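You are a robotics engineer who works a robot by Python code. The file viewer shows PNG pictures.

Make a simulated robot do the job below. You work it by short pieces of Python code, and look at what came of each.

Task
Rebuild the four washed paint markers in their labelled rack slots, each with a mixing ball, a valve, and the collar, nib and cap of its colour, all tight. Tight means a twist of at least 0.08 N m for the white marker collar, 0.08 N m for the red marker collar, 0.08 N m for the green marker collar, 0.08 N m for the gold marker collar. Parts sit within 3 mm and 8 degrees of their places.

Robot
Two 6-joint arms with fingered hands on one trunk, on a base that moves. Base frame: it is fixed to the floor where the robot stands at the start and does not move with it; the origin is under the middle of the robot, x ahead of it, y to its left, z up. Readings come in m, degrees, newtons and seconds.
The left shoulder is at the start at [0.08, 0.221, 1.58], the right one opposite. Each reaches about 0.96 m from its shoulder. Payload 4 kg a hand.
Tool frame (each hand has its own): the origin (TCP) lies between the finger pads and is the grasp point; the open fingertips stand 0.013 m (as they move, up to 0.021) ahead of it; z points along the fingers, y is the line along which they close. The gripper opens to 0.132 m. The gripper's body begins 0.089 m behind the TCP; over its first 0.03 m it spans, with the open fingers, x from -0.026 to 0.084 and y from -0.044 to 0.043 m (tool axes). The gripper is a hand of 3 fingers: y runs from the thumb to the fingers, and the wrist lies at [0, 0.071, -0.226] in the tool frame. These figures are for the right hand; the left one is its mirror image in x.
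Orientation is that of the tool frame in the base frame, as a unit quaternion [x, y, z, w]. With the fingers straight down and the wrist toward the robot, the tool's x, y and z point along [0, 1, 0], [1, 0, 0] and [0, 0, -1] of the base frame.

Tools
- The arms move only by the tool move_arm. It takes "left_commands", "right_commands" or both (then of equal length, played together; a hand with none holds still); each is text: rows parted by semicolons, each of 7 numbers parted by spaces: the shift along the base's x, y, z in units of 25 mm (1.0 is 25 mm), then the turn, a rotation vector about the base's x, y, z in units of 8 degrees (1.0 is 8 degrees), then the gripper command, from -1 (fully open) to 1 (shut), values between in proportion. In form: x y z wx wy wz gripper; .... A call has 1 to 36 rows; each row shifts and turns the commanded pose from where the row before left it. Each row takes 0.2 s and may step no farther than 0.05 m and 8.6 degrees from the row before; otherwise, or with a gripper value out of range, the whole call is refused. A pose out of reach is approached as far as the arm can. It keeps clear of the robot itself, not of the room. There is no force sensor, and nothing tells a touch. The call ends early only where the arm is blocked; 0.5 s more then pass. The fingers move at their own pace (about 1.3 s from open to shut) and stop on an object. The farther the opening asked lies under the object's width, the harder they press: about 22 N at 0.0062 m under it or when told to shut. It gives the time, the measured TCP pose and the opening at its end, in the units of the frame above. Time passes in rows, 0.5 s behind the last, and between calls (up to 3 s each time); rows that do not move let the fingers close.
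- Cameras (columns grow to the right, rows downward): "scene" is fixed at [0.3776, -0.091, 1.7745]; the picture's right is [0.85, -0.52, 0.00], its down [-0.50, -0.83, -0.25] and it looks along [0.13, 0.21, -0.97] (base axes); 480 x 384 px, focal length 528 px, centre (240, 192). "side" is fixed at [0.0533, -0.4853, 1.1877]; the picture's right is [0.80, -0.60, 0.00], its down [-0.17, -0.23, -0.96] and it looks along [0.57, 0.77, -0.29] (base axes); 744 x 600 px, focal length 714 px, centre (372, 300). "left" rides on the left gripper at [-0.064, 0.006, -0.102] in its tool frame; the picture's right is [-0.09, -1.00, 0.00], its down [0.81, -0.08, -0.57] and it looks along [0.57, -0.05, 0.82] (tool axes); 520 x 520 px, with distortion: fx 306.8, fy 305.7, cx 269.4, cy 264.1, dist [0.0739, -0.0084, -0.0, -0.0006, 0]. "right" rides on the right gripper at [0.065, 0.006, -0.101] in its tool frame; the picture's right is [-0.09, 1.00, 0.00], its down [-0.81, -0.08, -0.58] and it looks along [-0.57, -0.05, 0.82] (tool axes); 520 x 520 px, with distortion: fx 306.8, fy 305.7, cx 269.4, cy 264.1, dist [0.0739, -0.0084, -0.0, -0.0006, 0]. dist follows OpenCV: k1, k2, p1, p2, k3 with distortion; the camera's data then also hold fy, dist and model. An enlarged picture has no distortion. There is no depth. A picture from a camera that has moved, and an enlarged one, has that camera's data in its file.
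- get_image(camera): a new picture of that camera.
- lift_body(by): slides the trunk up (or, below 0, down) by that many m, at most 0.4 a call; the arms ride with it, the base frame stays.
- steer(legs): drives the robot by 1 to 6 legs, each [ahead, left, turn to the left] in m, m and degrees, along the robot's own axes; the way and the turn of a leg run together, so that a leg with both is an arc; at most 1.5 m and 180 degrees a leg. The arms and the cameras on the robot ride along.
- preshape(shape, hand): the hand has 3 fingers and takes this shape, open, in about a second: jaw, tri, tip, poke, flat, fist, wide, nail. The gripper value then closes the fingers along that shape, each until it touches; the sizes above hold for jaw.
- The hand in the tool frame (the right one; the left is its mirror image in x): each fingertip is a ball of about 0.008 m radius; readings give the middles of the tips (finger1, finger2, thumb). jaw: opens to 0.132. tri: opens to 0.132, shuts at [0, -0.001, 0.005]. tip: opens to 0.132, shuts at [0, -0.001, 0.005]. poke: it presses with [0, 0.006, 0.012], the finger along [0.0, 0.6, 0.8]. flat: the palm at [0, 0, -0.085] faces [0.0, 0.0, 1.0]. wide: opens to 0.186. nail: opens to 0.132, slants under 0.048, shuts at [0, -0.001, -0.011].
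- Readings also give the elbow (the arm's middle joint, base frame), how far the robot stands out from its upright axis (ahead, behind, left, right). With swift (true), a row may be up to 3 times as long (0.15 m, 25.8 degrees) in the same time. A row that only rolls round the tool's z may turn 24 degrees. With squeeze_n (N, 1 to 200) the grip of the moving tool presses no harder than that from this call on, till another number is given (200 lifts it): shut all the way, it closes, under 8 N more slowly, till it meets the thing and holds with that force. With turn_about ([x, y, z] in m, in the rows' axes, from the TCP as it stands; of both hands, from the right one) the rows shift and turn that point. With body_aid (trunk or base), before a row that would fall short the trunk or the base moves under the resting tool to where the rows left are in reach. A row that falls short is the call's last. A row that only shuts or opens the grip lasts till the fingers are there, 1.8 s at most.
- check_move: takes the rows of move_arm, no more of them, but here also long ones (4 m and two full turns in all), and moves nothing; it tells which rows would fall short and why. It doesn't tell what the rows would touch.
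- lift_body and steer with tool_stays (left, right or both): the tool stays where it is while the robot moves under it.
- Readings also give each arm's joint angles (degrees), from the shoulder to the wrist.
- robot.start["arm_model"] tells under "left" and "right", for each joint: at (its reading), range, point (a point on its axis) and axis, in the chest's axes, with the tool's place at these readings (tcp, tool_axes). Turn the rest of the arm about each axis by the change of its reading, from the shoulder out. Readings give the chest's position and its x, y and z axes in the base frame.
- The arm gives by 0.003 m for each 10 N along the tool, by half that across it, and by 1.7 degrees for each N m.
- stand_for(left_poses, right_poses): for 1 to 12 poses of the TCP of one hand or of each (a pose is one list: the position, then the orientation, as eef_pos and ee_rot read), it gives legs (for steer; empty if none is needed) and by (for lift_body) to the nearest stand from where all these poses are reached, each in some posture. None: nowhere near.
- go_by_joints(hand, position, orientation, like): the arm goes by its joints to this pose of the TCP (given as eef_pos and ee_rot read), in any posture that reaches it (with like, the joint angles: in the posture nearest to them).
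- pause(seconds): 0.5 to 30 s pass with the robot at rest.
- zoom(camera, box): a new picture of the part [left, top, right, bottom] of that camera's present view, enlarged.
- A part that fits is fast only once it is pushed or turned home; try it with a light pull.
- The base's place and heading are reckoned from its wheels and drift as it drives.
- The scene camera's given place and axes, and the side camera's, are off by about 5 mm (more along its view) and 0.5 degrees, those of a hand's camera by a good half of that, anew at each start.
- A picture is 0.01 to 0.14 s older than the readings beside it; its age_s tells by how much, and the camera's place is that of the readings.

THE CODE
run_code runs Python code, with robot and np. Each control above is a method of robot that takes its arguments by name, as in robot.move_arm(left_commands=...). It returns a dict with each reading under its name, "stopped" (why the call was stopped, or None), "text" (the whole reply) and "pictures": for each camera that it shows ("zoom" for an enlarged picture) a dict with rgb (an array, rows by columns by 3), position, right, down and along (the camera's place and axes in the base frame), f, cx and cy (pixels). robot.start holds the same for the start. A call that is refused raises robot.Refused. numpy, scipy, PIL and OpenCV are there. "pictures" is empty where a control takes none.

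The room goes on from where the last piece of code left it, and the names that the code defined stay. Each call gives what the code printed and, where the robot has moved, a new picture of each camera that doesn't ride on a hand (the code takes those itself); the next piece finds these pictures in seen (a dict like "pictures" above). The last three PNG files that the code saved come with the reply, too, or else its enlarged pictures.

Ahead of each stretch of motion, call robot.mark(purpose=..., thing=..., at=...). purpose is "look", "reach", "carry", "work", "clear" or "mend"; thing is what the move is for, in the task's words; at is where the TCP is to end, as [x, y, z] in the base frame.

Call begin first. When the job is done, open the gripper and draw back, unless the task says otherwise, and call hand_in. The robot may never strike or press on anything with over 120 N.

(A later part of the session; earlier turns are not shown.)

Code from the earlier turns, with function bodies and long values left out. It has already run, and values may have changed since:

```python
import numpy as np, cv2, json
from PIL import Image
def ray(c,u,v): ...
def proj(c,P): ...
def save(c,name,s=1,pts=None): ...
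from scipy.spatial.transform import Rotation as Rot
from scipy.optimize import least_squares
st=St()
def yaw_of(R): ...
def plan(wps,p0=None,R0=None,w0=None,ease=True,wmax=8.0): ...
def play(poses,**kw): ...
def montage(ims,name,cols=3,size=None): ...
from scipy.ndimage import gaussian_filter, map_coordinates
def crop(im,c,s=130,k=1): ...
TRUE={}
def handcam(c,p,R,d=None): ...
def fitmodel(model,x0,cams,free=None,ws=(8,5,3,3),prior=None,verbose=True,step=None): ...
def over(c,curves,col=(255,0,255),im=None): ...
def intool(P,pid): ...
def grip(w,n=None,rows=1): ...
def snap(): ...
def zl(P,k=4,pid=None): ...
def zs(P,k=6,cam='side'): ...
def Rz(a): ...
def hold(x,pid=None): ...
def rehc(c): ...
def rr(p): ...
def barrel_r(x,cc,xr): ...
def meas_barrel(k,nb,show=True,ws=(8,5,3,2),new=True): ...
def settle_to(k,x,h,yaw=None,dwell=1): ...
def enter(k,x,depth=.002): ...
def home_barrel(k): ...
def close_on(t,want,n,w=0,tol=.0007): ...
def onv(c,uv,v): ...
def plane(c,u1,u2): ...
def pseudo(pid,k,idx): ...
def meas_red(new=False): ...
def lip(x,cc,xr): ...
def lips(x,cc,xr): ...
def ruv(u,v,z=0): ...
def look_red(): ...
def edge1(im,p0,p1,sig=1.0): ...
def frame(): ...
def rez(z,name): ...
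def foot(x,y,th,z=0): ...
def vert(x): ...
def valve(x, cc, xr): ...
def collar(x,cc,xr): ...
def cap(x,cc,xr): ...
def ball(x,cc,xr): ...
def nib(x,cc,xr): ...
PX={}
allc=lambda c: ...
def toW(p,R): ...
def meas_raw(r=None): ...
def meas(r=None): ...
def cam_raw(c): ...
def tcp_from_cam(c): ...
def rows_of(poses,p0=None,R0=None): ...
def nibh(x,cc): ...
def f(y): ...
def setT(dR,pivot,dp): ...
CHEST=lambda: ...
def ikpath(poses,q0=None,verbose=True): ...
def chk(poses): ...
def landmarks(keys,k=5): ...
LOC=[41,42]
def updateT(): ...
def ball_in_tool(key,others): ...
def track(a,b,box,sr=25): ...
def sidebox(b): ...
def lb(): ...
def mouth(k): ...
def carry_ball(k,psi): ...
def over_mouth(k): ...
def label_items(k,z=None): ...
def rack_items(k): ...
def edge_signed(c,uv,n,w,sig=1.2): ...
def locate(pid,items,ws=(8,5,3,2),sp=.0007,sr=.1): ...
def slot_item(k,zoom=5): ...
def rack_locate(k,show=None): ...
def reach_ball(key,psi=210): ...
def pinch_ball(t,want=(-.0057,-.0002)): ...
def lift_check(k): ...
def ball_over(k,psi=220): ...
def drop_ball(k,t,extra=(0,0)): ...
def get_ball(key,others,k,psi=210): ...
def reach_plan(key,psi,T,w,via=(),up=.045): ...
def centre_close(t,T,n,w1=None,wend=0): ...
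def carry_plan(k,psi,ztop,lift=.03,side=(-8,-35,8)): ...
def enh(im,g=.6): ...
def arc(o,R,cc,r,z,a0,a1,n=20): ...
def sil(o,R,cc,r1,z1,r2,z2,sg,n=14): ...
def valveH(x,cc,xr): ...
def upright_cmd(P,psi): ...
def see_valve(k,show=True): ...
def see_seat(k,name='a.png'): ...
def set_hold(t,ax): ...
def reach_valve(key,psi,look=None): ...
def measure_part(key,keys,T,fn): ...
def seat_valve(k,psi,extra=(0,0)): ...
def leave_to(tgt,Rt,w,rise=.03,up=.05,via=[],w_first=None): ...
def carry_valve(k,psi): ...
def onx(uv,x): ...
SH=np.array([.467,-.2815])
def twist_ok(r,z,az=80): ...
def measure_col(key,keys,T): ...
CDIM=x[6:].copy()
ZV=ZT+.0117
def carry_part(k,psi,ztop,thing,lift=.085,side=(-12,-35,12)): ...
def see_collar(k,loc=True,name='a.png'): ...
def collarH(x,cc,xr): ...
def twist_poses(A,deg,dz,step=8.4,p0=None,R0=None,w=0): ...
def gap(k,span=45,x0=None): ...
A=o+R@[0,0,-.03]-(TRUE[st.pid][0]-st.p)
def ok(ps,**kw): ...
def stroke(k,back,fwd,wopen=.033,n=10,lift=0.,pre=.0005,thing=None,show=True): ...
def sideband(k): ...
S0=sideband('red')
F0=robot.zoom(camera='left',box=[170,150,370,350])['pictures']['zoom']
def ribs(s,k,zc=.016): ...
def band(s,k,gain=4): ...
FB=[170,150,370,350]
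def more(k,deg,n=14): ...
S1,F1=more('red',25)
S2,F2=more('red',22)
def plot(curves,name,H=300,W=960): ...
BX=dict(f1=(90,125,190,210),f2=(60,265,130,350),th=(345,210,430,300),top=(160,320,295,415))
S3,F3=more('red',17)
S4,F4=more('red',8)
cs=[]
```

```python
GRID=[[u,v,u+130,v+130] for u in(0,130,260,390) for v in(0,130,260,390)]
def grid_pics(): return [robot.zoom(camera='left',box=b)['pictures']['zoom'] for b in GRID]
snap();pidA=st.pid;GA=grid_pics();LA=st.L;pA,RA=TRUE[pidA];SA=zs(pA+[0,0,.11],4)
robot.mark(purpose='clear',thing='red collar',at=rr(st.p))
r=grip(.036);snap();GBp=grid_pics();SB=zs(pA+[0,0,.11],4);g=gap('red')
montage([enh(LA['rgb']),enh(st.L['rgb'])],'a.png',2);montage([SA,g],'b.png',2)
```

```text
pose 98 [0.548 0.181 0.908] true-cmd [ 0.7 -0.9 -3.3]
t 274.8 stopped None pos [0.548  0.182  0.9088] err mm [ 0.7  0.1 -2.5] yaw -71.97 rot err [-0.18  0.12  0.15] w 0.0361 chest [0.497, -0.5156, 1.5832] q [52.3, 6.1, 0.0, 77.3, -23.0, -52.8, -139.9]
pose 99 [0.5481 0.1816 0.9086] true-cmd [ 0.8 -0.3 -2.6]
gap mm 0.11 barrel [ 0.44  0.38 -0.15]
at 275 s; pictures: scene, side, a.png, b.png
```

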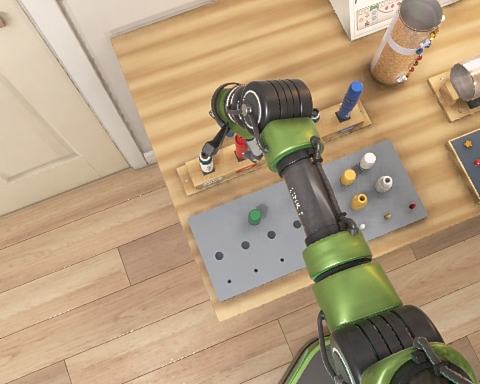

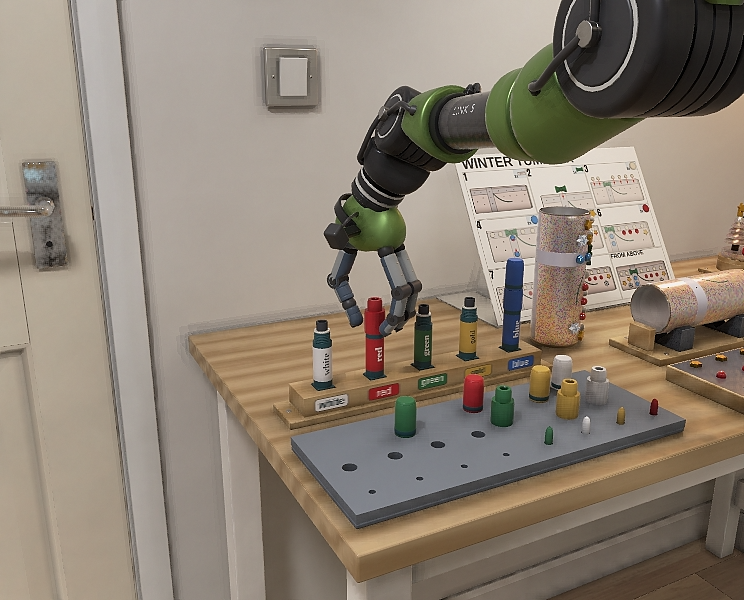

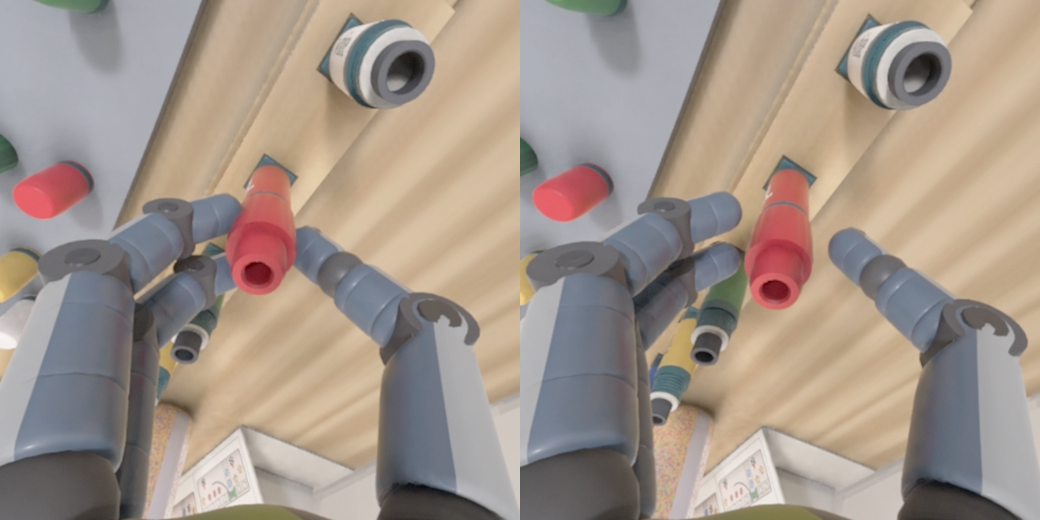

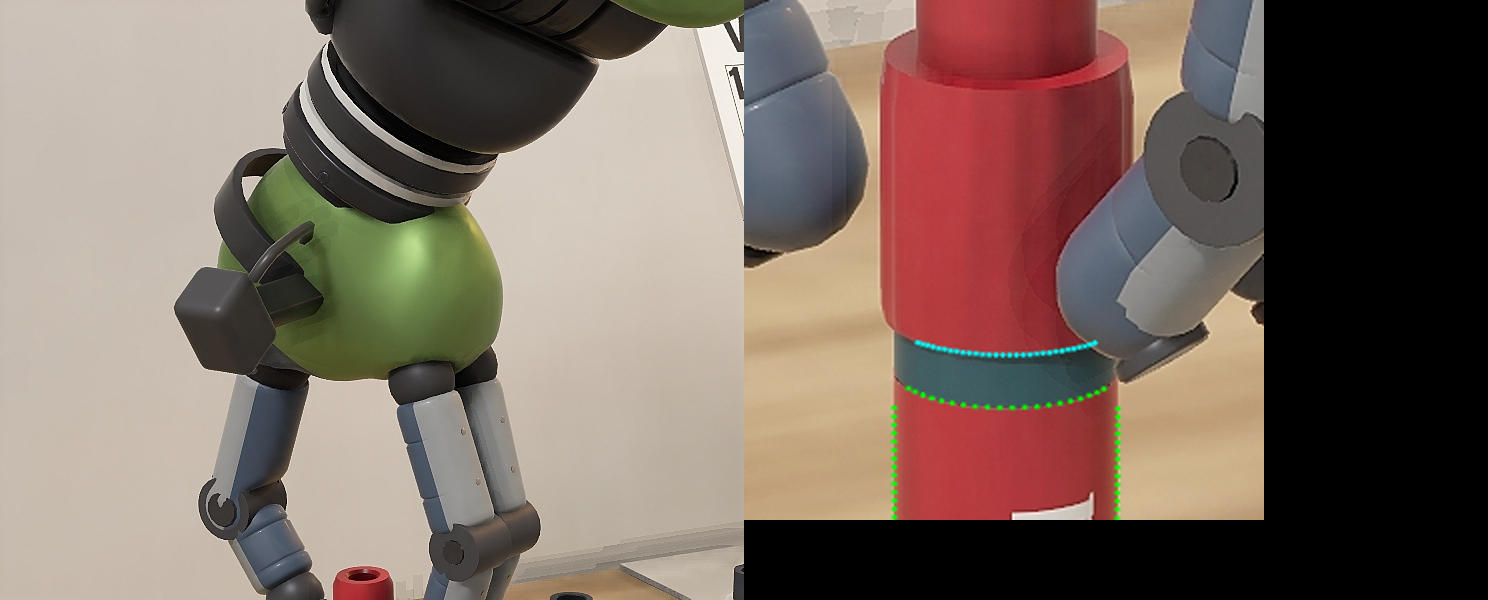

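```python
def spring_back(GA,GB,pid,L,polys,name=None):
    p,R=TRUE[pid];obs_=[];full=handcam(L,p,R);vis=enh(L['rgb']).copy()
    M=np.zeros((520,520),np.uint8)
    for P in polys: cv2.fillPoly(M,[np.array(P,np.int32)],255)
    for a,b in zip(GA,GB):
        a=dict(a,name='left');ca=handcam(a,p,R)
        ga=cv2.GaussianBlur(cv2.cvtColor(a['rgb'],cv2.COLOR_RGB2GRAY),(0,0),1.2);gb=cv2.GaussianBlur(cv2.cvtColor(b['rgb'],cv2.COLOR_RGB2GRAY),(0,0),1.2)
        ga=ga.astype(np.float32);gb=gb.astype(np.float32)
        pts=cv2.goodFeaturesToTrack(ga,40,.02,22,blockSize=9)
        if pts is None: continue
        for u,v in pts[:,0].astype(int):
            if min(u,v)<40 or max(u,v)>480: continue
            o,d=ray(ca,u,v);t=min((.82-o[2])/d[2] if d[2]<0 else 9,.42);P=o+t*d;q=proj(full,P)[0]
            if not(0<=q[0]<520 and 0<=q[1]<520) or M[int(q[1]),int(q[0])]: continue
            T=ga[v-18:v+19,u-18:u+19]
            gy,gx=np.gradient(T);Hs=np.array([[np.sum(gx*gx),np.sum(gx*gy)],[np.sum(gx*gy),np.sum(gy*gy)]])
            if np.linalg.eigvalsh(Hs)[0]<120: continue
            C=cv2.matchTemplate(gb[v-38:v+39,u-38:u+39],T,cv2.TM_CCOEFF_NORMED);j,i=np.unravel_index(C.argmax(),C.shape)
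            if C.max()<.96 or min(i,j)<1 or max(i,j)>39: continue
            sub=lambda m,k:k+.5*(m[k-1]-m[k+1])/(m[k-1]-2*m[k]+m[k+1])
            obs_.append((a,P,np.array([u+sub(C[j],i)-20,v+sub(C[:,i],j)-20]),q))
    def f(y): 
        Q=Rot.from_rotvec(np.radians(y[3:])).as_matrix()@R
        return np.concatenate([proj(handcam(a,p+y[:3]*1e-3,Q),P)[0]-uv for a,P,uv,q in obs_])
    s=least_squares(f,np.zeros(6),loss='cauchy',f_scale=.5);r=np.abs(s.fun).reshape(-1,2).max(1);inl=r<1
    J=s.jac;cov=np.linalg.inv(J.T@J)*.4**2
    print('n',len(obs_),'inl',inl.sum(),'shift mm',np.round(s.x[:3],2),'turn deg',np.round(s.x[3:],3),'sd',np.round(np.sqrt(np.diag(cov))[3:],3),' => twist %.3f N m'%(-s.x[5]/1.7))
    for (a,P,uv,q),i in zip(obs_,inl): cv2.circle(vis,(int(q[0]),int(q[1])),3,(0,255,0) if i else (255,0,0),1)
    if name: save(vis,name,1.5)
HANDPOLY=[[(0,520),(0,300),(30,235),(130,190),(235,185),(245,150),(300,150),(310,220),(360,220),(510,310),(520,520),(370,520),(370,360),(290,310),(240,310),(200,390),(150,400),(150,520)],[(150,495),(380,495),(380,520),(150,520)]]
spring_back(GA,GBp,pidA,LA,HANDPOLY+[[(330,10),(440,10),(440,115),(330,115)]],'a.png')
```

```text
n 84 inl 55 shift mm [-0.63  0.11 -0.35] turn deg [ 0.067  0.015 -0.42 ] sd [0.024 0.02  0.006]  => twist 0.247 N m
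at 275 s; pictures: a.png
```

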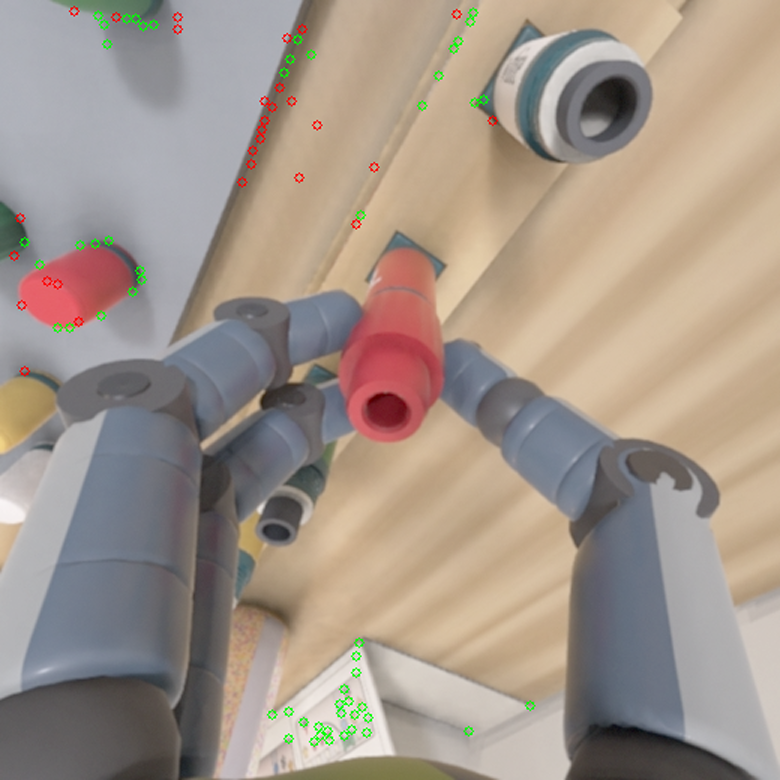

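```python
def azim(p): return np.degrees(np.arctan2(p[1]-SH[1],p[0]-SH[0]))
def unwind_to(tgt,Rt,w,rise=.047,up=.062,lean=14,step=8.0,w_first=None):
    """rise off the marker, travel to above tgt while turning anticlockwise to Rt, then go down"""
    p0,R0=st.p.copy(),st.R.copy();tot=(yaw_of(Rt)-yaw_of(R0))%360
    d=(tgt-p0)[:2];d/=np.linalg.norm(d);a=p0+[0,0,rise];e=tgt+[0,0,up]
    N=int(np.ceil(tot/step))+1;sp=np.ones(N);sp[0]=.5;sp[-1]=.6;f=np.cumsum(sp)/sp.sum()
    K=np.array([p0,a,a+np.r_[d*.045,.002],(a+e)/2+np.r_[d*.02,.004],e+[0,0,.012],e]);tk=np.array([0,.11,.27,.6,.9,1])
    from scipy.interpolate import PchipInterpolator
    C=PchipInterpolator(tk,K);res=Rot.from_matrix(Rz(-tot)@Rt@R0.T).as_rotvec();out=[]
    for u in f:
        p=C(u);R=Rz(tot*u)@Rot.from_rotvec(res*u).as_matrix()@R0;az=azim(p);rel=(yaw_of(R)-az+180)%360-180
        L=lean*np.cos(np.clip(rel/125,-1,1)*np.pi/2)**2*min(1,max(0,(u-.1)/.15))*min(1,(1-u)/.1);ax=np.array([np.sin(np.radians(az)),-np.cos(np.radians(az)),0])
        out.append((p,Rot.from_rotvec(ax*np.radians(L)).as_matrix()@R,st.w+(w-st.w)*u))
    dn=plan([dict(p=tgt+[0,0,.01],v=.02),dict(p=tgt,v=.008)],p0=e,R0=Rt,w0=w)
    return out,dn+[dn[-1]]
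def steps(ps):
    Rs=[st.R]+[x[1] for x in ps];P=[st.p]+[x[0] for x in ps]
    return max(np.degrees(Rot.from_matrix(b@a.T).magnitude()) for a,b in zip(Rs,Rs[1:])),max(np.linalg.norm(b-a) for a,b in zip(P,P[1:]))
CT=np.array([0,.0026,-.023]);CAX=np.array([0,.045,-1.])
set_hold(CT,CAX);st.off=np.array([.0005,-.0005,-.002]);tgt,Rt=upright_cmd(PX['colgreen'][:3],220)
for lean in(10,14,18,22):
    a,b=unwind_to(tgt,Rt,.034,lean=lean,step=8.2);print(lean,len(a),steps(a+b));Q=ikpath(a+b)
for p,R,w in a[::3]: print(np.round(p,3),np.round(R[:,2],2),round(yaw_of(R)))
```

```text
10 37 (np.float64(8.193828371038212), np.float64(0.01925000051923076))
ik err 0.0586 min [  45.  -15.    0.   79.  -37. -115. -136.] max [ 53.  10.   0.  97.  38. -42. 140.] dq [1. 2. 0. 4. 5. 6. 9.]
14 37 (np.float64(8.291058045614195), np.float64(0.01925000051923076))
ik err 0.0022 min [  45.  -15.    0.   79.  -37. -115. -136.] max [ 54.  10.   0.  97.  38. -42. 140.] dq [1. 1. 0. 4. 5. 6. 9.]
18 37 (np.float64(8.419045746835657), np.float64(0.01925000051923076))
ik err 0.0000 min [  45.  -15.    0.   79.  -38. -112. -136.] max [ 54.  10.   0.  97.  38. -42. 140.] dq [1. 1. 0. 4. 5. 6. 9.]
22 37 (np.float64(8.57641403943254), np.float64(0.01925000051923076))
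ik err 0.0000 min [  45.  -15.    0.   79.  -38. -108. -136.] max [ 54.  10.   0.  97.  38. -42. 140.] dq [1. 2. 0. 4. 5. 6. 9.]
[0.547 0.182 0.92 ] [ 0.02 -0.04 -1.  ] -68
[0.547 0.182 0.957] [ 0.03 -0.03 -1.  ] -44
[0.553 0.169 0.96 ] [ 0.05  0.01 -1.  ] -20
[0.563 0.142 0.96 ] [ 0.08  0.14 -0.99] 5
[0.57  0.125 0.958] [ 0.1   0.28 -0.96] 29
[0.575 0.111 0.95 ] [ 0.12  0.37 -0.92] 53
[0.58  0.098 0.941] [ 0.11  0.4  -0.91] 78
[0.586 0.083 0.933] [ 0.09  0.35 -0.93] 102
[0.594 0.064 0.927] [ 0.05  0.24 -0.97] 126
[0.602 0.042 0.922] [ 0.    0.11 -0.99] 151
[0.609 0.025 0.916] [-0.04  0.02 -1.  ] 175
[0.611 0.021 0.908] [-0.04 -0.01 -1.  ] -161
[0.611 0.021 0.899] [-0.03 -0.03 -1.  ] -140
at 275 s; pictures: none, as the robot has not moved
```

```python
a,b=unwind_to(tgt,Rt,.034,lean=18,step=8.2)
if ok(a):
    robot.mark(purpose='reach',thing='green collar',at=rr(tgt));r=play(a+b)
    def measure_col(key,keys,T):
        snap();x=PX[key];z=zl(x[:3]+[0,0,-.018],3.5);o=x[:3];xx=np.r_[o,0,0,0,CDIM]
        cv=collarH(xx,z,xx)
        it=[(z,cv)]+landmarks(keys);locate(st.pid,it,ws=(12,8,5,3,2));LOC.append(st.pid)
        t=intool(o,st.pid);print(key,'in tool mm',np.round(t*1e3,2),'want',T*1e3,'tips',st.last['left_fingertips'])
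        s=zs(o+[0,0,-.02],6);c=proj(s,o+[0,0,-.02])[0]
        montage([over(rehc(z),cv,(255,0,255),im=enh(z['rgb'])),crop(over(s,collar(x,s,x),(255,0,255)),c,173,1.5)],'a.png',2)
        return t
    t=measure_col('colgreen',['capgreen'],CT)
```

```text
t 282.6 stopped None pos [0.6106 0.0202 0.899 ] err mm [ 0.1 -0.5 -2.1] yaw -144.70 rot err [-0.17 -0.09  0.16] w 0.0352 chest [0.4964, -0.5171, 1.5836] q [46.9, -14.3, 0.0, 96.7, 26.9, -53.7, 133.4]
t 284.1 stopped None pos [0.6108 0.0185 0.835 ] err mm [ 0.3 -2.2 -1.9] yaw -140.24 rot err [-0.41  0.11 -0.23] w 0.0352 chest [0.4964, -0.5169, 1.5836] q [46.0, -11.3, 0.0, 82.7, 28.3, -41.6, 132.9]
pose 100 [0.6107 0.0189 0.8346] true-cmd [ 0.1 -1.7 -2.2]
locate 100 [-0.14  0.6  -0.81] [-0.02 -0.02 -0.  ] med 0.20 inl 0.90 n 118 true-cmd [-0.05 -1.1  -3.05] [-0.43  0.13 -0.23]
colgreen in tool mm [ -0.     1.89 -24.08] want [  0.    2.6 -23. ] tips [[-0.0126, 0.0253, 0.0047], [0.0118, 0.0243, 0.0052], [0.0003, -0.0277, 0.0038]]
at 284 s; pictures: scene, side, a.png
```

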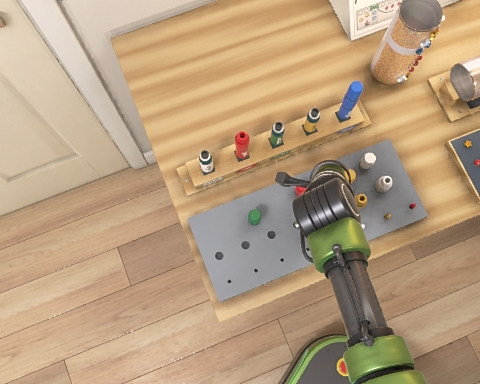

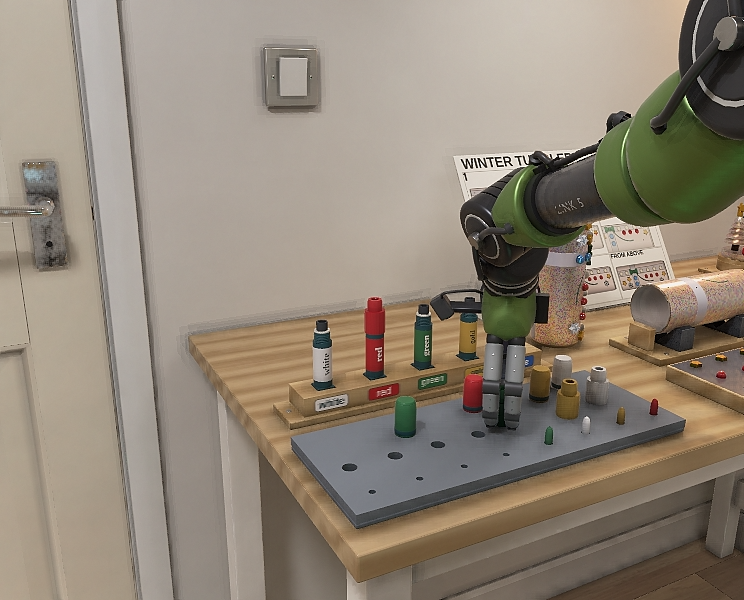

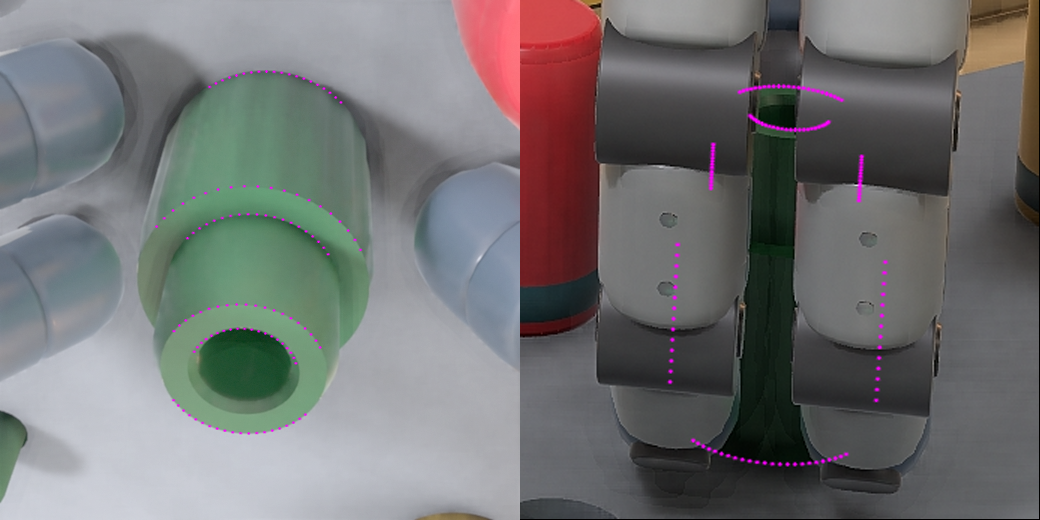

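```python
def grab_collar(key,t):
    r=centre_close(t,CT,10,w1=.029);snap();z=zl(PX[key][:3]+[0,0,-.018],3.5)
    x=fitmodel(collarH,np.r_[PX[key][:3],0,0,0,CDIM],[z],free=[0,1,3,4],ws=(10,6,3,2),prior=[.002,.002,1,3,3]+[1]*9);hold(x);print(np.round(st.ht*1e3,2),np.round(st.hR[:,2],3))
grab_collar('colgreen',t)
st.off=np.array([.0002,-.0008,-.002])
r=carry_part('green',232,ZV+.003+.042,'green collar',side=(-6,-35,12))
if r: x,bot=see_collar('green')
```

```text
shift [0.58 0.49 1.05]
t 285.6 stopped None pos [0.6121 0.0198 0.8364] err mm [ 1.  -1.3 -1.6] yaw -140.24 rot err [-0.26  0.17 -0.23] w 0.0185 chest [0.4964, -0.5169, 1.5835] q [45.9, -11.3, 0.0, 82.9, 28.2, -41.7, 133.2]
[[-0.0121, 0.0165, 0.0048], [0.0119, 0.0152, 0.0062], [-0.0005, -0.0185, 0.0034]]
pose 101 [0.6113 0.0199 0.8358] true-cmd [ 0.2 -1.3 -2.2]
    left n 116 / 120 med 0.35 inl 0.75
[  0.93   2.57 -22.12] [ 0.016  0.066 -0.998]
t 288.3 stopped None pos [0.6158 0.1696 0.9375] err mm [-1.7  0.5 -3. ] yaw -128.36 rot err [-0.34  0.08 -0.35] w 0.0186 chest [0.497, -0.5162, 1.5838] q [50.7, 6.3, 0.0, 82.2, 17.6, -56.0, 151.3]
[[-0.0121, 0.0165, 0.0048], [0.0119, 0.0152, 0.0062], [-0.0005, -0.0185, 0.0034]]
pose 102 [0.6158 0.1691 0.9373] true-cmd [-1.7  0.  -3.2]
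locate 102 [ 1.1  -0.28  0.28] [-0.01 -0.04  0.02] med 0.23 inl 0.98 n 57 true-cmd [-0.57 -0.24 -2.95] [-0.35  0.06 -0.25]
    left n 116 / 120 med 0.41 inl 0.84
    side n 30 / 30 med 0.50 inl 0.77
collar [ 0.6161  0.1682  0.9605 -0.2339 -0.0542] bottom-mouth mm [-1.31  0.99 14.44] ht [  0.21   2.52 -22.82] [ 0.016  0.065 -0.998]
at 288 s; pictures: scene, side, a.png
```

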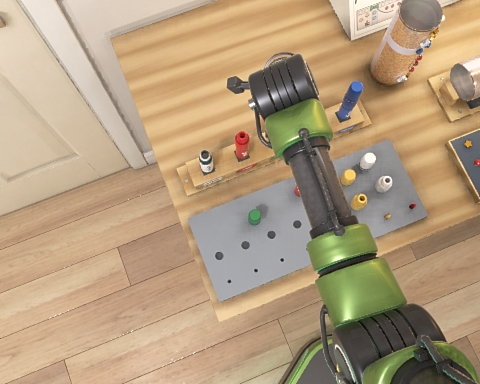

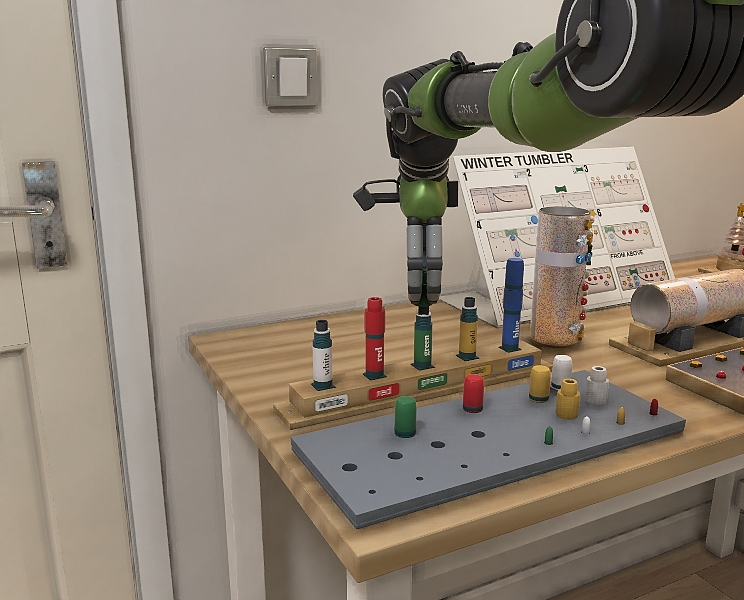

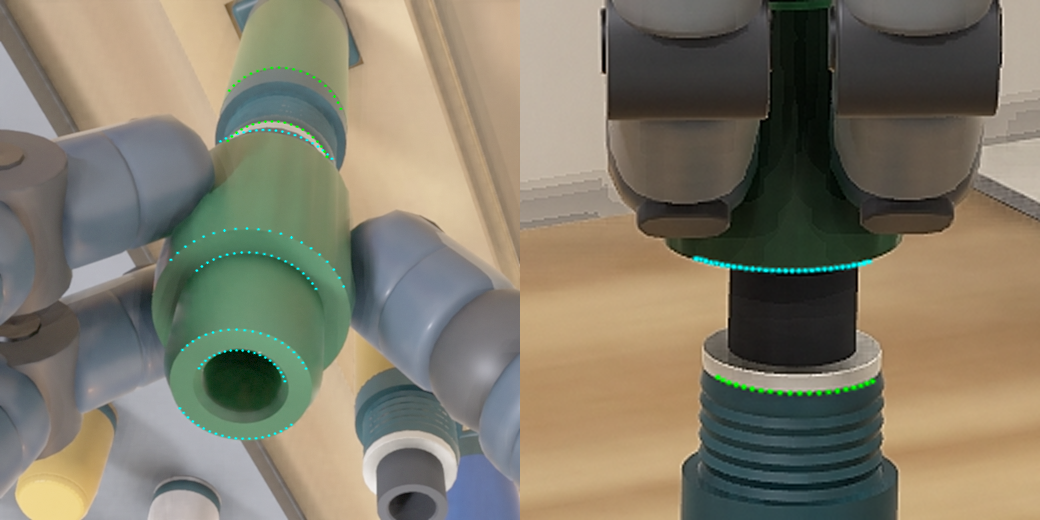

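```python
def set_collar(k,d,bot,over_=.0022):
    m=mouth(k);p0=st.p.copy();d=np.r_[d,0];D=bot[2]-m[2]+.0059+over_
    robot.mark(purpose='carry',thing=k+' collar',at=rr(p0+d-[0,0,D]))
    r=play([(p0+d-[0,0,h*D],st.R,0) for h in(.1,.28,.45,.58,.7,.83,.94,1,1)]);print(r['left_fingertips'])
    return see_collar(k)
x,bot=set_collar('green',(.0009,-.0007),bot)
```

```text
t 290.1 stopped None pos [0.6188 0.1686 0.9174] err mm [ 0.4  0.2 -0.6] yaw -128.25 rot err [-0.24  0.05 -0.24] w 0.0189 chest [0.497, -0.5166, 1.5838] q [50.5, 6.7, 0.0, 78.1, 18.3, -52.4, 150.2]
[[-0.0121, 0.0165, 0.0048], [0.0119, 0.0152, 0.0062], [-0.0005, -0.0185, 0.0034]]
pose 103 [0.6182 0.1685 0.9167] true-cmd [-0.1  0.1 -1.3]
locate 103 [ 0.32 -1.1   0.26] [-0.03 -0.01  0.03] med 0.11 inl 0.91 n 56 true-cmd [ 0.23 -0.98 -1.03] [-0.29  0.05 -0.22]
    left n 118 / 120 med 0.24 inl 0.91
    side n 29 / 30 med 0.50 inl 0.86
collar [0.6182 0.1663 0.9403 0.2049 0.5519] bottom-mouth mm [ 0.39 -0.56 -5.8 ] ht [  0.82   2.6  -23.19] [ 0.029  0.063 -0.998]
at 290 s; pictures: scene, side, a.png
```

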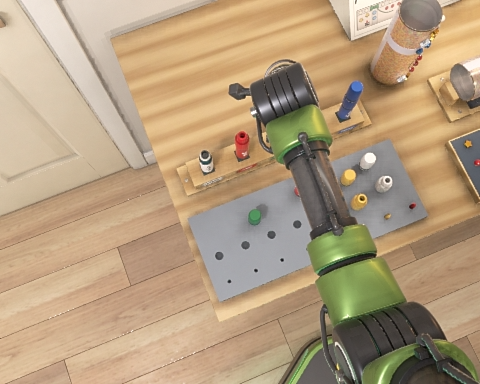

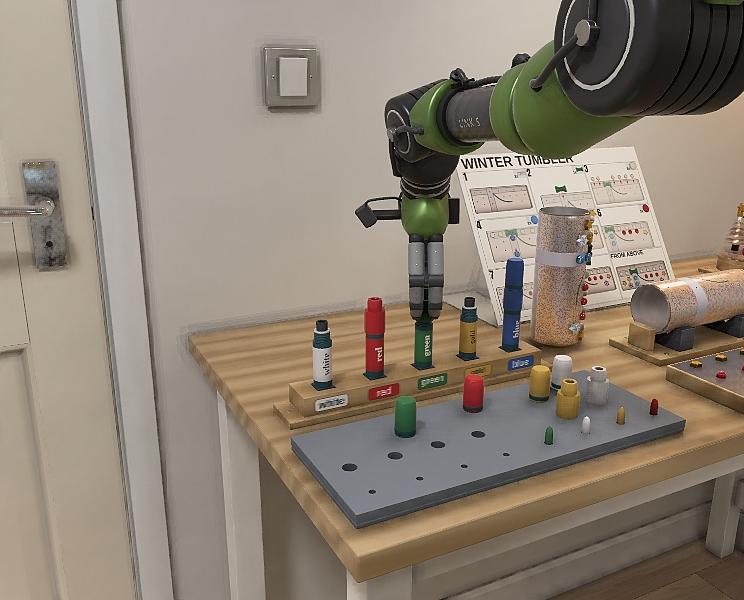

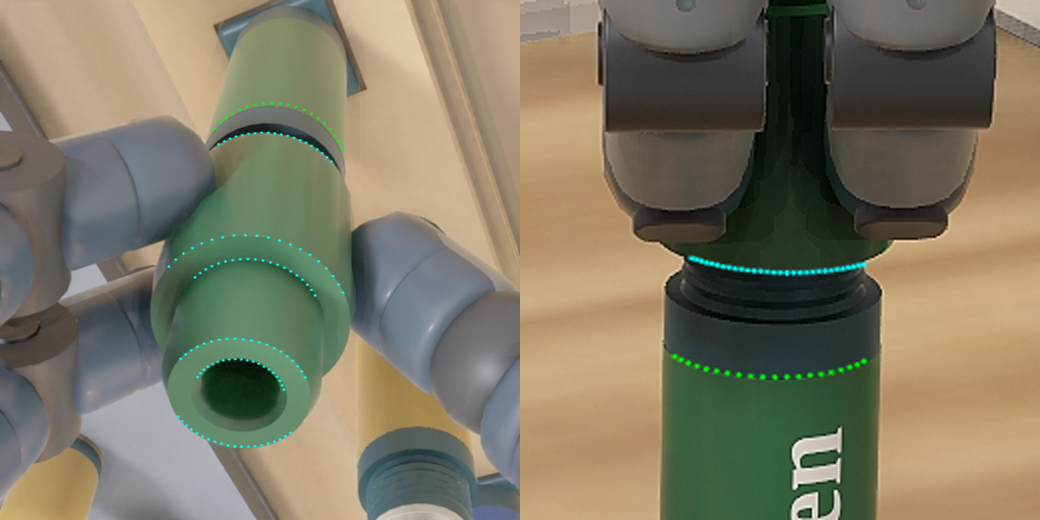

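```python
def first_stroke(k,x,deg,dz):
    global A
    st.g=.006;g0=gap(k);o,R=vert(x);A=o+R@[0,0,-.03]-(TRUE[st.pid][0]-st.p)
    ps=twist_poses(A,deg,dz,step=8.45);Q=ikpath(ps);print(len(ps),steps(ps))
    if not ok(ps): return
    robot.mark(purpose='work',thing=k+' collar',at=rr(ps[-1][0]))
    r=play(ps);print(r['left_fingertips']);snap();st.g-=deg/360*.002;g1=gap(k);montage([g0,g1],'a.png',2)
first_stroke('green',x,298,.0012)
```

```text
gap mm 6.22 barrel [ 0.35 -0.01 -0.3 ]
ik err 0.0000 min [  40.    8.    0.   49.  -37. -113. -124.] max [ 54.  27.   0.  77.  37. -55. 143.] dq [ 1.  1.  0.  2.  5.  5. 10.]
36 (np.float64(8.394366197183146), np.float64(0.0001714664536759464))
t 297.8 stopped None pos [0.6174 0.1681 0.9158] err mm [ 0.2 -0.4 -1. ] yaw -65.92 rot err [0.16 0.1  0.09] w 0.0189 chest [0.4971, -0.5161, 1.5837] q [42.5, 7.8, 0.0, 76.5, -29.5, -60.4, -123.3]
[[-0.0121, 0.0165, 0.0048], [0.0119, 0.0152, 0.0062], [-0.0005, -0.0185, 0.0034]]
pose 104 [0.6174 0.1686 0.9155] true-cmd [ 0.3  0.1 -1.3]
gap mm 4.54 barrel [ 0.62 -0.25 -0.33]
at 298 s; pictures: scene, side, a.png
```

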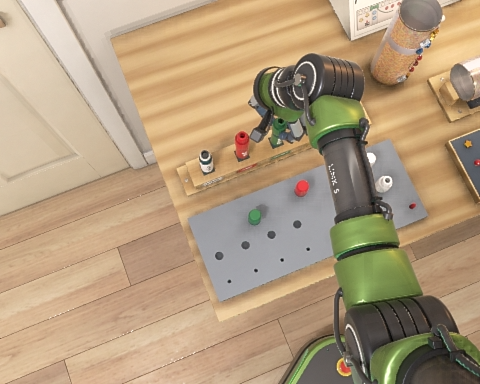

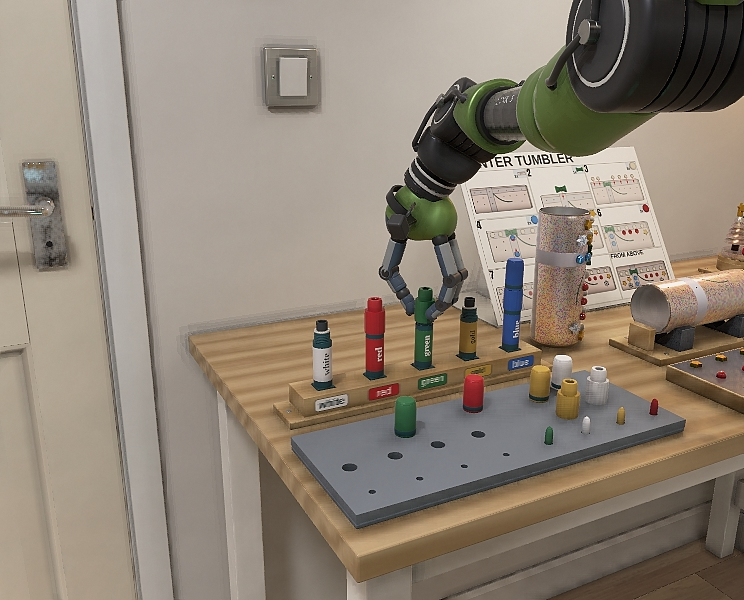

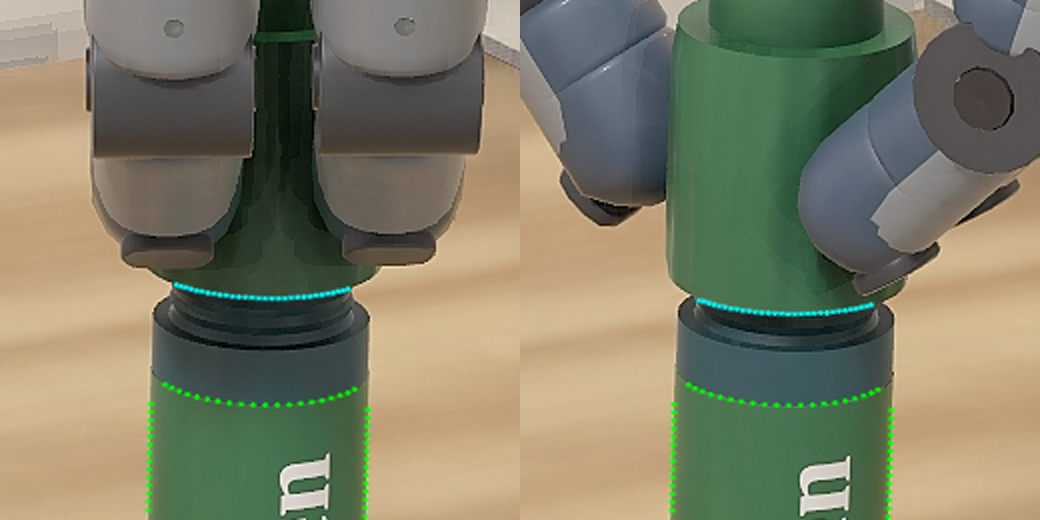

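```python
stroke('green',285,285,lift=.001,pre=.0003)
lift=float(np.clip(.8923+st.g+.019-TRUE[st.pid][0][2],-.002,.003));print('lift',lift)
if 2.7e-3<st.g<3.3e-3: stroke('green',285,285,lift=lift,pre=.0003)
```

```text
t 305.5 stopped None pos [0.6211 0.1684 0.9155] err mm [ 2.5  0.2 -2.3] yaw -141.17 rot err [-0.15 -0.17 -0.15] w 0.0278 chest [0.497, -0.5161, 1.5837] q [51.8, 7.8, 0.0, 76.7, 26.5, -57.3, 133.9]
gap mm 4.59 barrel [ 0.23  0.3  -0.15]
t 313.5 stopped None pos [0.6158 0.1676 0.9124] err mm [-1.4 -0.9 -3.5] yaw -66.03 rot err [ 0.05  0.07 -0.02] w 0.0182 chest [0.4972, -0.516, 1.5837] q [42.7, 7.8, 0.0, 76.2, -29.4, -60.0, -123.3]
[[-0.0128, 0.0182, 0.0047], [0.0118, 0.0146, 0.0044], [-0.0001, -0.0158, 0.0034]]
pose 105 [0.6155 0.1677 0.9126] true-cmd [-1.7 -0.8 -3.2]
gap mm 2.89 barrel [ 0.71 -0.26 -0.82]
lift 0.001545084044531575
t 321.2 stopped None pos [0.6205 0.1676 0.9149] err mm [ 1.9 -0.6 -2.6] yaw -140.76 rot err [-0.35  0.2   0.26] w 0.0284 chest [0.4971, -0.516, 1.5837] q [51.7, 7.9, 0.0, 76.2, 26.1, -56.9, 134.3]
gap mm 3.05 barrel [ 0.29  0.33 -0.09]
t 329.6 stopped None pos [0.6177 0.1689 0.9121] err mm [ 0.5  0.4 -3.5] yaw -66.03 rot err [ 0.02  0.18 -0.03] w 0.0177 chest [0.4971, -0.5163, 1.5837] q [42.6, 8.1, 0.0, 75.5, -29.6, -59.7, -123.0]
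[[-0.0129, 0.0165, 0.0054], [0.0128, 0.015, 0.0046], [-0.0004, -0.0172, 0.0038]]
pose 106 [0.6173 0.1686 0.912 ] true-cmd [ 0.2  0.2 -3.6]
gap mm 1.34 barrel [ 0.29 -0.24 -0.42]
at 330 s; pictures: scene, side, a.png
```

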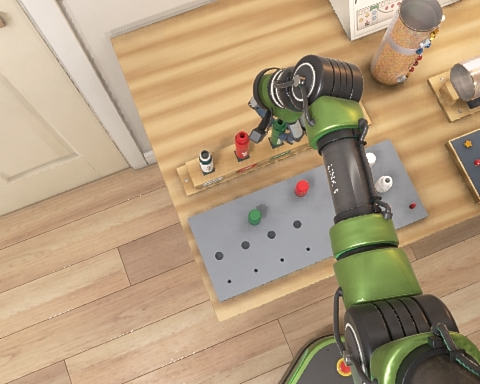

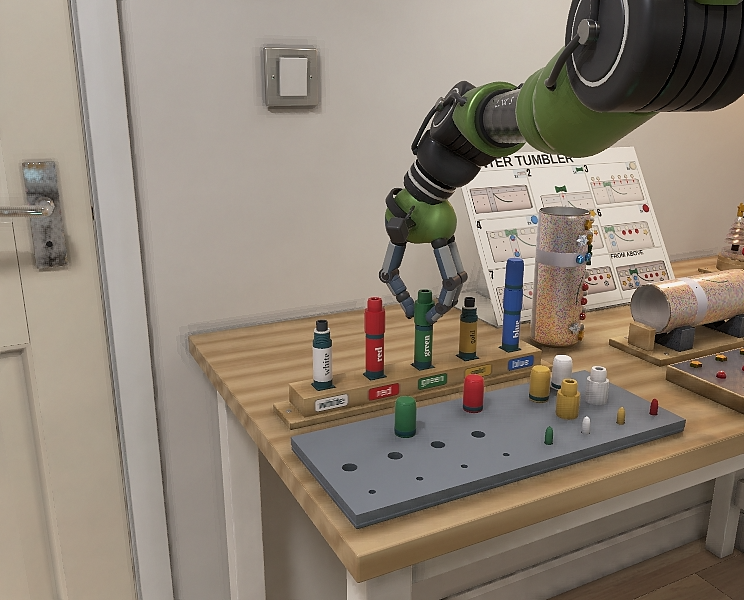

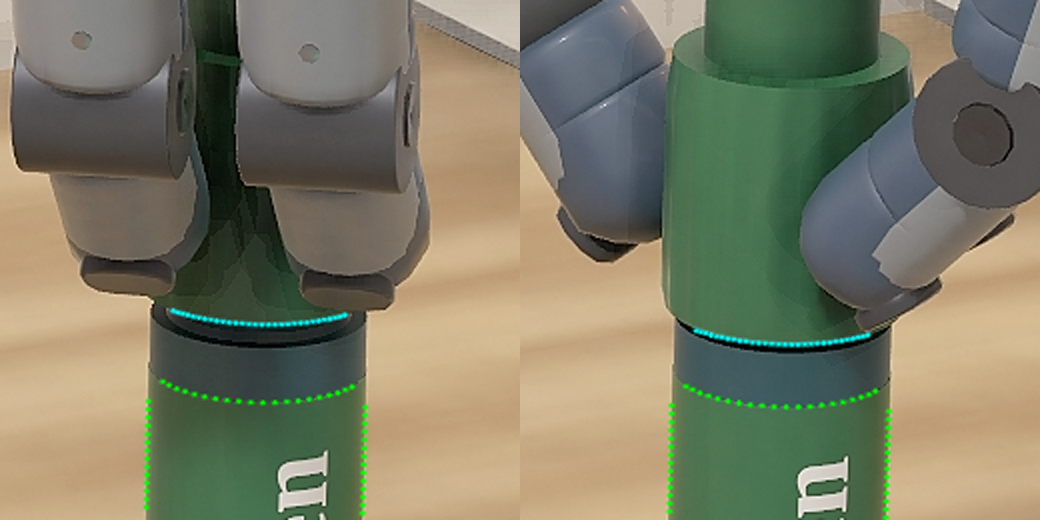

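```python
def fpic(): return robot.zoom(camera='left',box=FB)['pictures']['zoom']
Fa=fpic()
stroke('green',262,258,n=14,lift=.0005,pre=-.0002,show=False)
Fb=fpic();print({nm:np.round(track(Fa,Fb,b,35),1) for nm,b in BX.items()})
montage([enh(Fa['rgb']),enh(Fb['rgb'])],'a.png',2)
```

```text
t 337.6 stopped None pos [0.6186 0.1676 0.9104] err mm [-0.2 -0.2 -5.7] yaw -163.99 rot err [-0.19  0.    0.02] w 0.0259 chest [0.4971, -0.5161, 1.5838] q [53.6, 11.0, 0.0, 71.7, 34.9, -68.4, 109.4]
gap mm 0.51 barrel [ 0.13  0.25 -0.16]
t 344.7 stopped None pos [0.6172 0.1675 0.9111] err mm [ 0.1 -0.9 -3.7] yaw -61.56 rot err [-0.08 -0.18  0.46] w 0.0176 chest [0.4971, -0.516, 1.5837] q [42.5, 8.5, 0.0, 75.0, -30.9, -61.8, -118.5]
[[-0.0121, 0.0181, 0.0048], [0.0125, 0.0114, 0.0043], [-0.0002, -0.0152, 0.003]]
pose 107 [0.6168 0.1682 0.9111] true-cmd [-0.3 -0.2 -3.7]
gap mm 0.03 barrel [-0.01  0.2   0.05]
{'f1': array([-12.8,  -3.1]), 'f2': array([20.8,  4.8]), 'th': array([-5.4,  2.8]), 'top': array([ -3.2, -18. ])}
at 345 s; pictures: scene, side, a.png
```

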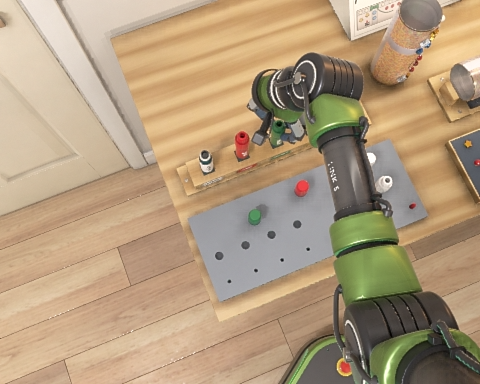

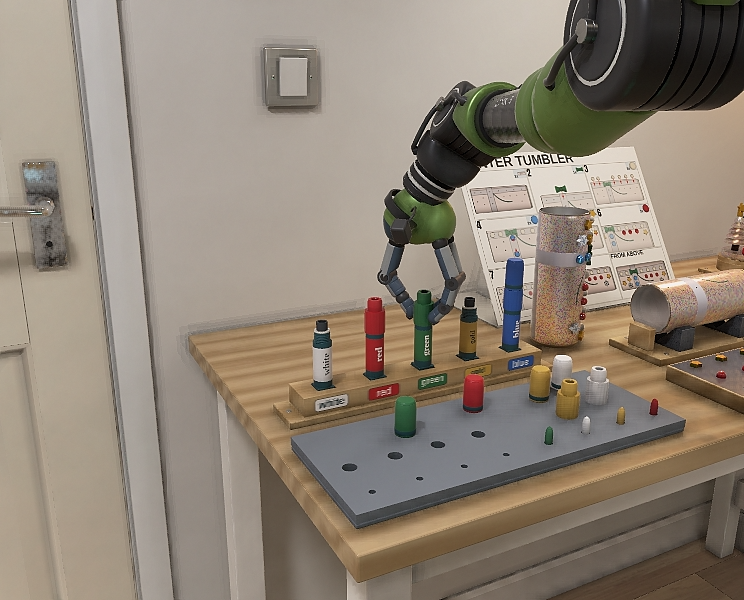

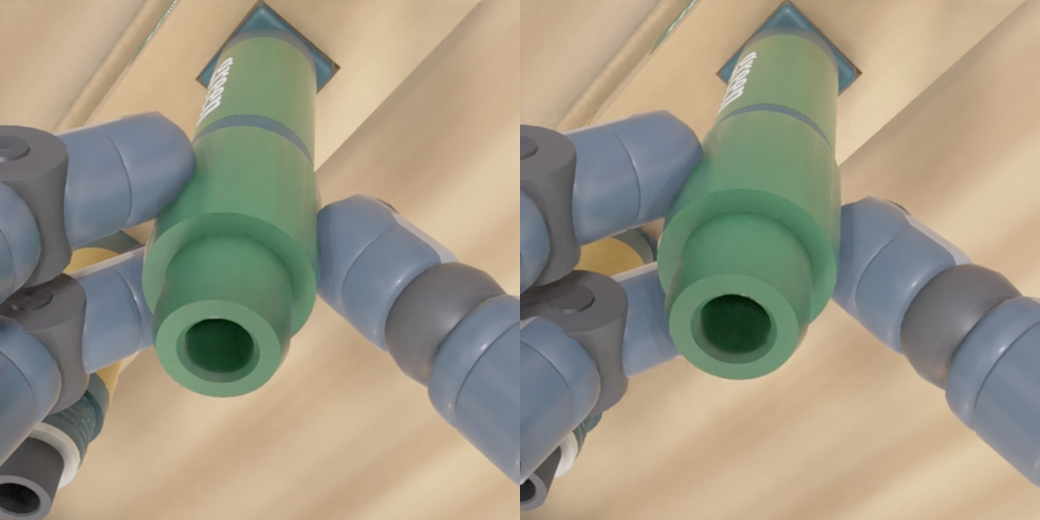

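```python
def release_measure(k,w=.036,extra=[]):
    global GA,GBp,pidA,LA
    snap();pidA=st.pid;GA=grid_pics();LA=st.L
    robot.mark(purpose='clear',thing=k+' collar',at=rr(st.p))
    r=grip(w);snap();GBp=grid_pics();g=gap(k);save(g,'b.png')
    spring_back(GA,GBp,pidA,LA,HANDPOLY+extra,'a.png')
release_measure('green',extra=[[(290,0),(440,0),(440,115),(290,115)]])
```

```text
pose 108 [0.6168 0.1684 0.9111] true-cmd [-0.3 -0.1 -3.7]
t 346.2 stopped None pos [0.617  0.1672 0.9109] err mm [-0.1 -1.2 -3.9] yaw -61.78 rot err [-0.05 -0.3   0.24] w 0.0351 chest [0.4972, -0.5161, 1.5837] q [42.5, 8.4, 0.0, 75.0, -30.7, -61.6, -118.8]
pose 109 [0.6165 0.1679 0.911 ] true-cmd [-0.5 -0.5 -3.8]
gap mm 0.23 barrel [ 0.22  0.15 -0.  ]
n 98 inl 71 shift mm [-0.33 -0.48  0.15] turn deg [-0.018 -0.011 -0.162] sd [0.014 0.009 0.006]  => twist 0.095 N m
at 346 s; pictures: scene, side, b.png, a.png
```

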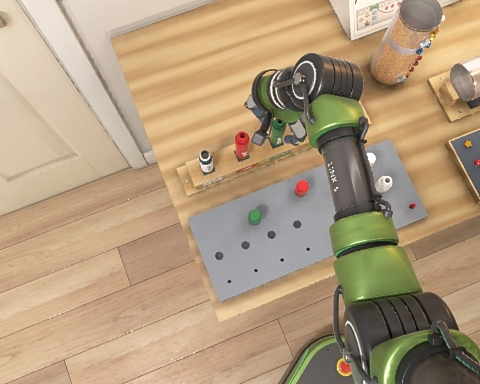

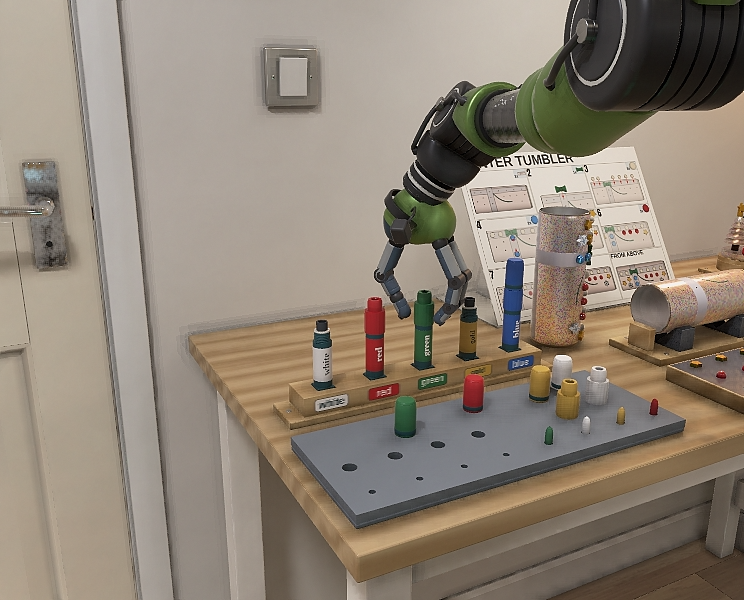

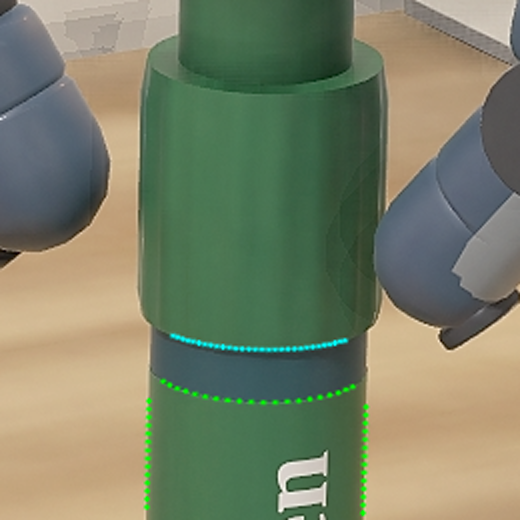

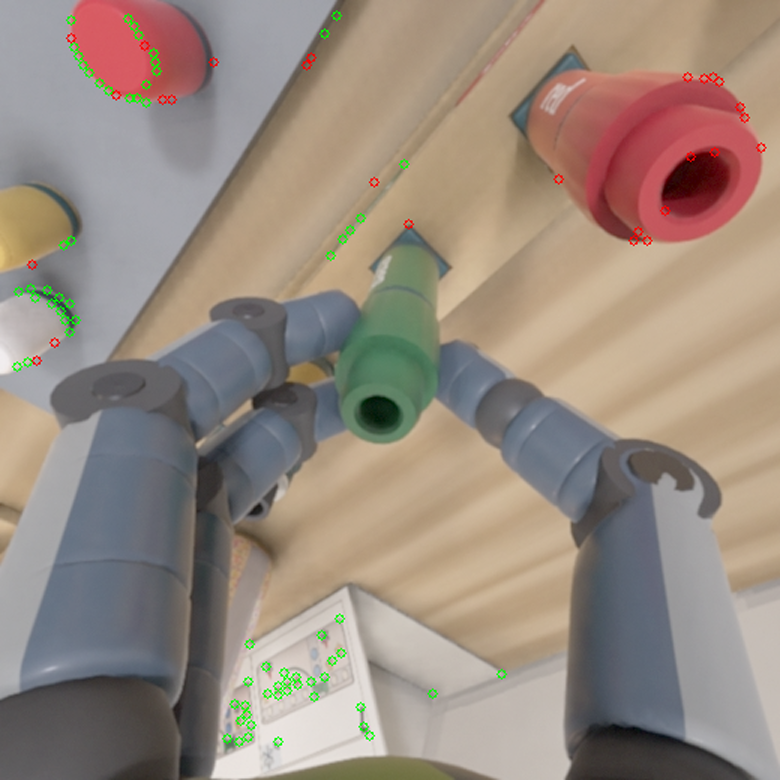

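```python
robot.mark(purpose='work',thing='green collar',at=rr(st.p))
ps=twist_poses(A,-15,0,w=.03);ps+=[(ps[-1][0],ps[-1][1],0)]
r=play(ps,squeeze_n=20);Fa=fpic();print(r['left_fingertips'])
r=play(twist_poses(A,30,0,step=6.5));snap();g=gap('green');print(r['left_fingertips'])
Fb=fpic();print({nm:np.round(track(Fa,Fb,b,35),1) for nm,b in BX.items()})
montage([enh(Fa['rgb']),enh(Fb['rgb']),g],'a.png',2)
```

```text
t 348.4 stopped None pos [0.6168 0.1672 0.9099] err mm [-0.1 -1.  -4.9] yaw -47.08 rot err [-0.05 -0.26 -0.06] w 0.0182 chest [0.4973, -0.5158, 1.5837] q [41.5, 10.3, 0.0, 72.6, -34.8, -69.9, -104.0]
[[-0.0124, 0.0147, 0.0046], [0.0118, 0.0162, 0.0048], [0.0002, -0.0157, 0.0037]]
t 350.2 stopped None pos [0.6181 0.1683 0.9106] err mm [ 0.7 -0.2 -4.2] yaw -76.37 rot err [-0.26 -0.04  0.64] w 0.0164 chest [0.4969, -0.5157, 1.5834] q [43.9, 7.1, 0.0, 76.9, -23.7, -54.9, -135.7]
pose 110 [0.6178 0.1687 0.9111] true-cmd [ 0.4  0.1 -3.7]
gap mm 0.16 barrel [0.06 0.2  0.17]
[[-0.012, 0.0172, 0.0064], [0.0119, 0.0131, 0.0051], [0.0002, -0.0157, 0.0037]]
{'f1': array([-7.1, -3.2]), 'f2': array([5.4, 4.6]), 'th': array([-0.7, -0.2]), 'top': array([  4.6, -23.3])}
at 351 s; pictures: scene, side, a.png
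```

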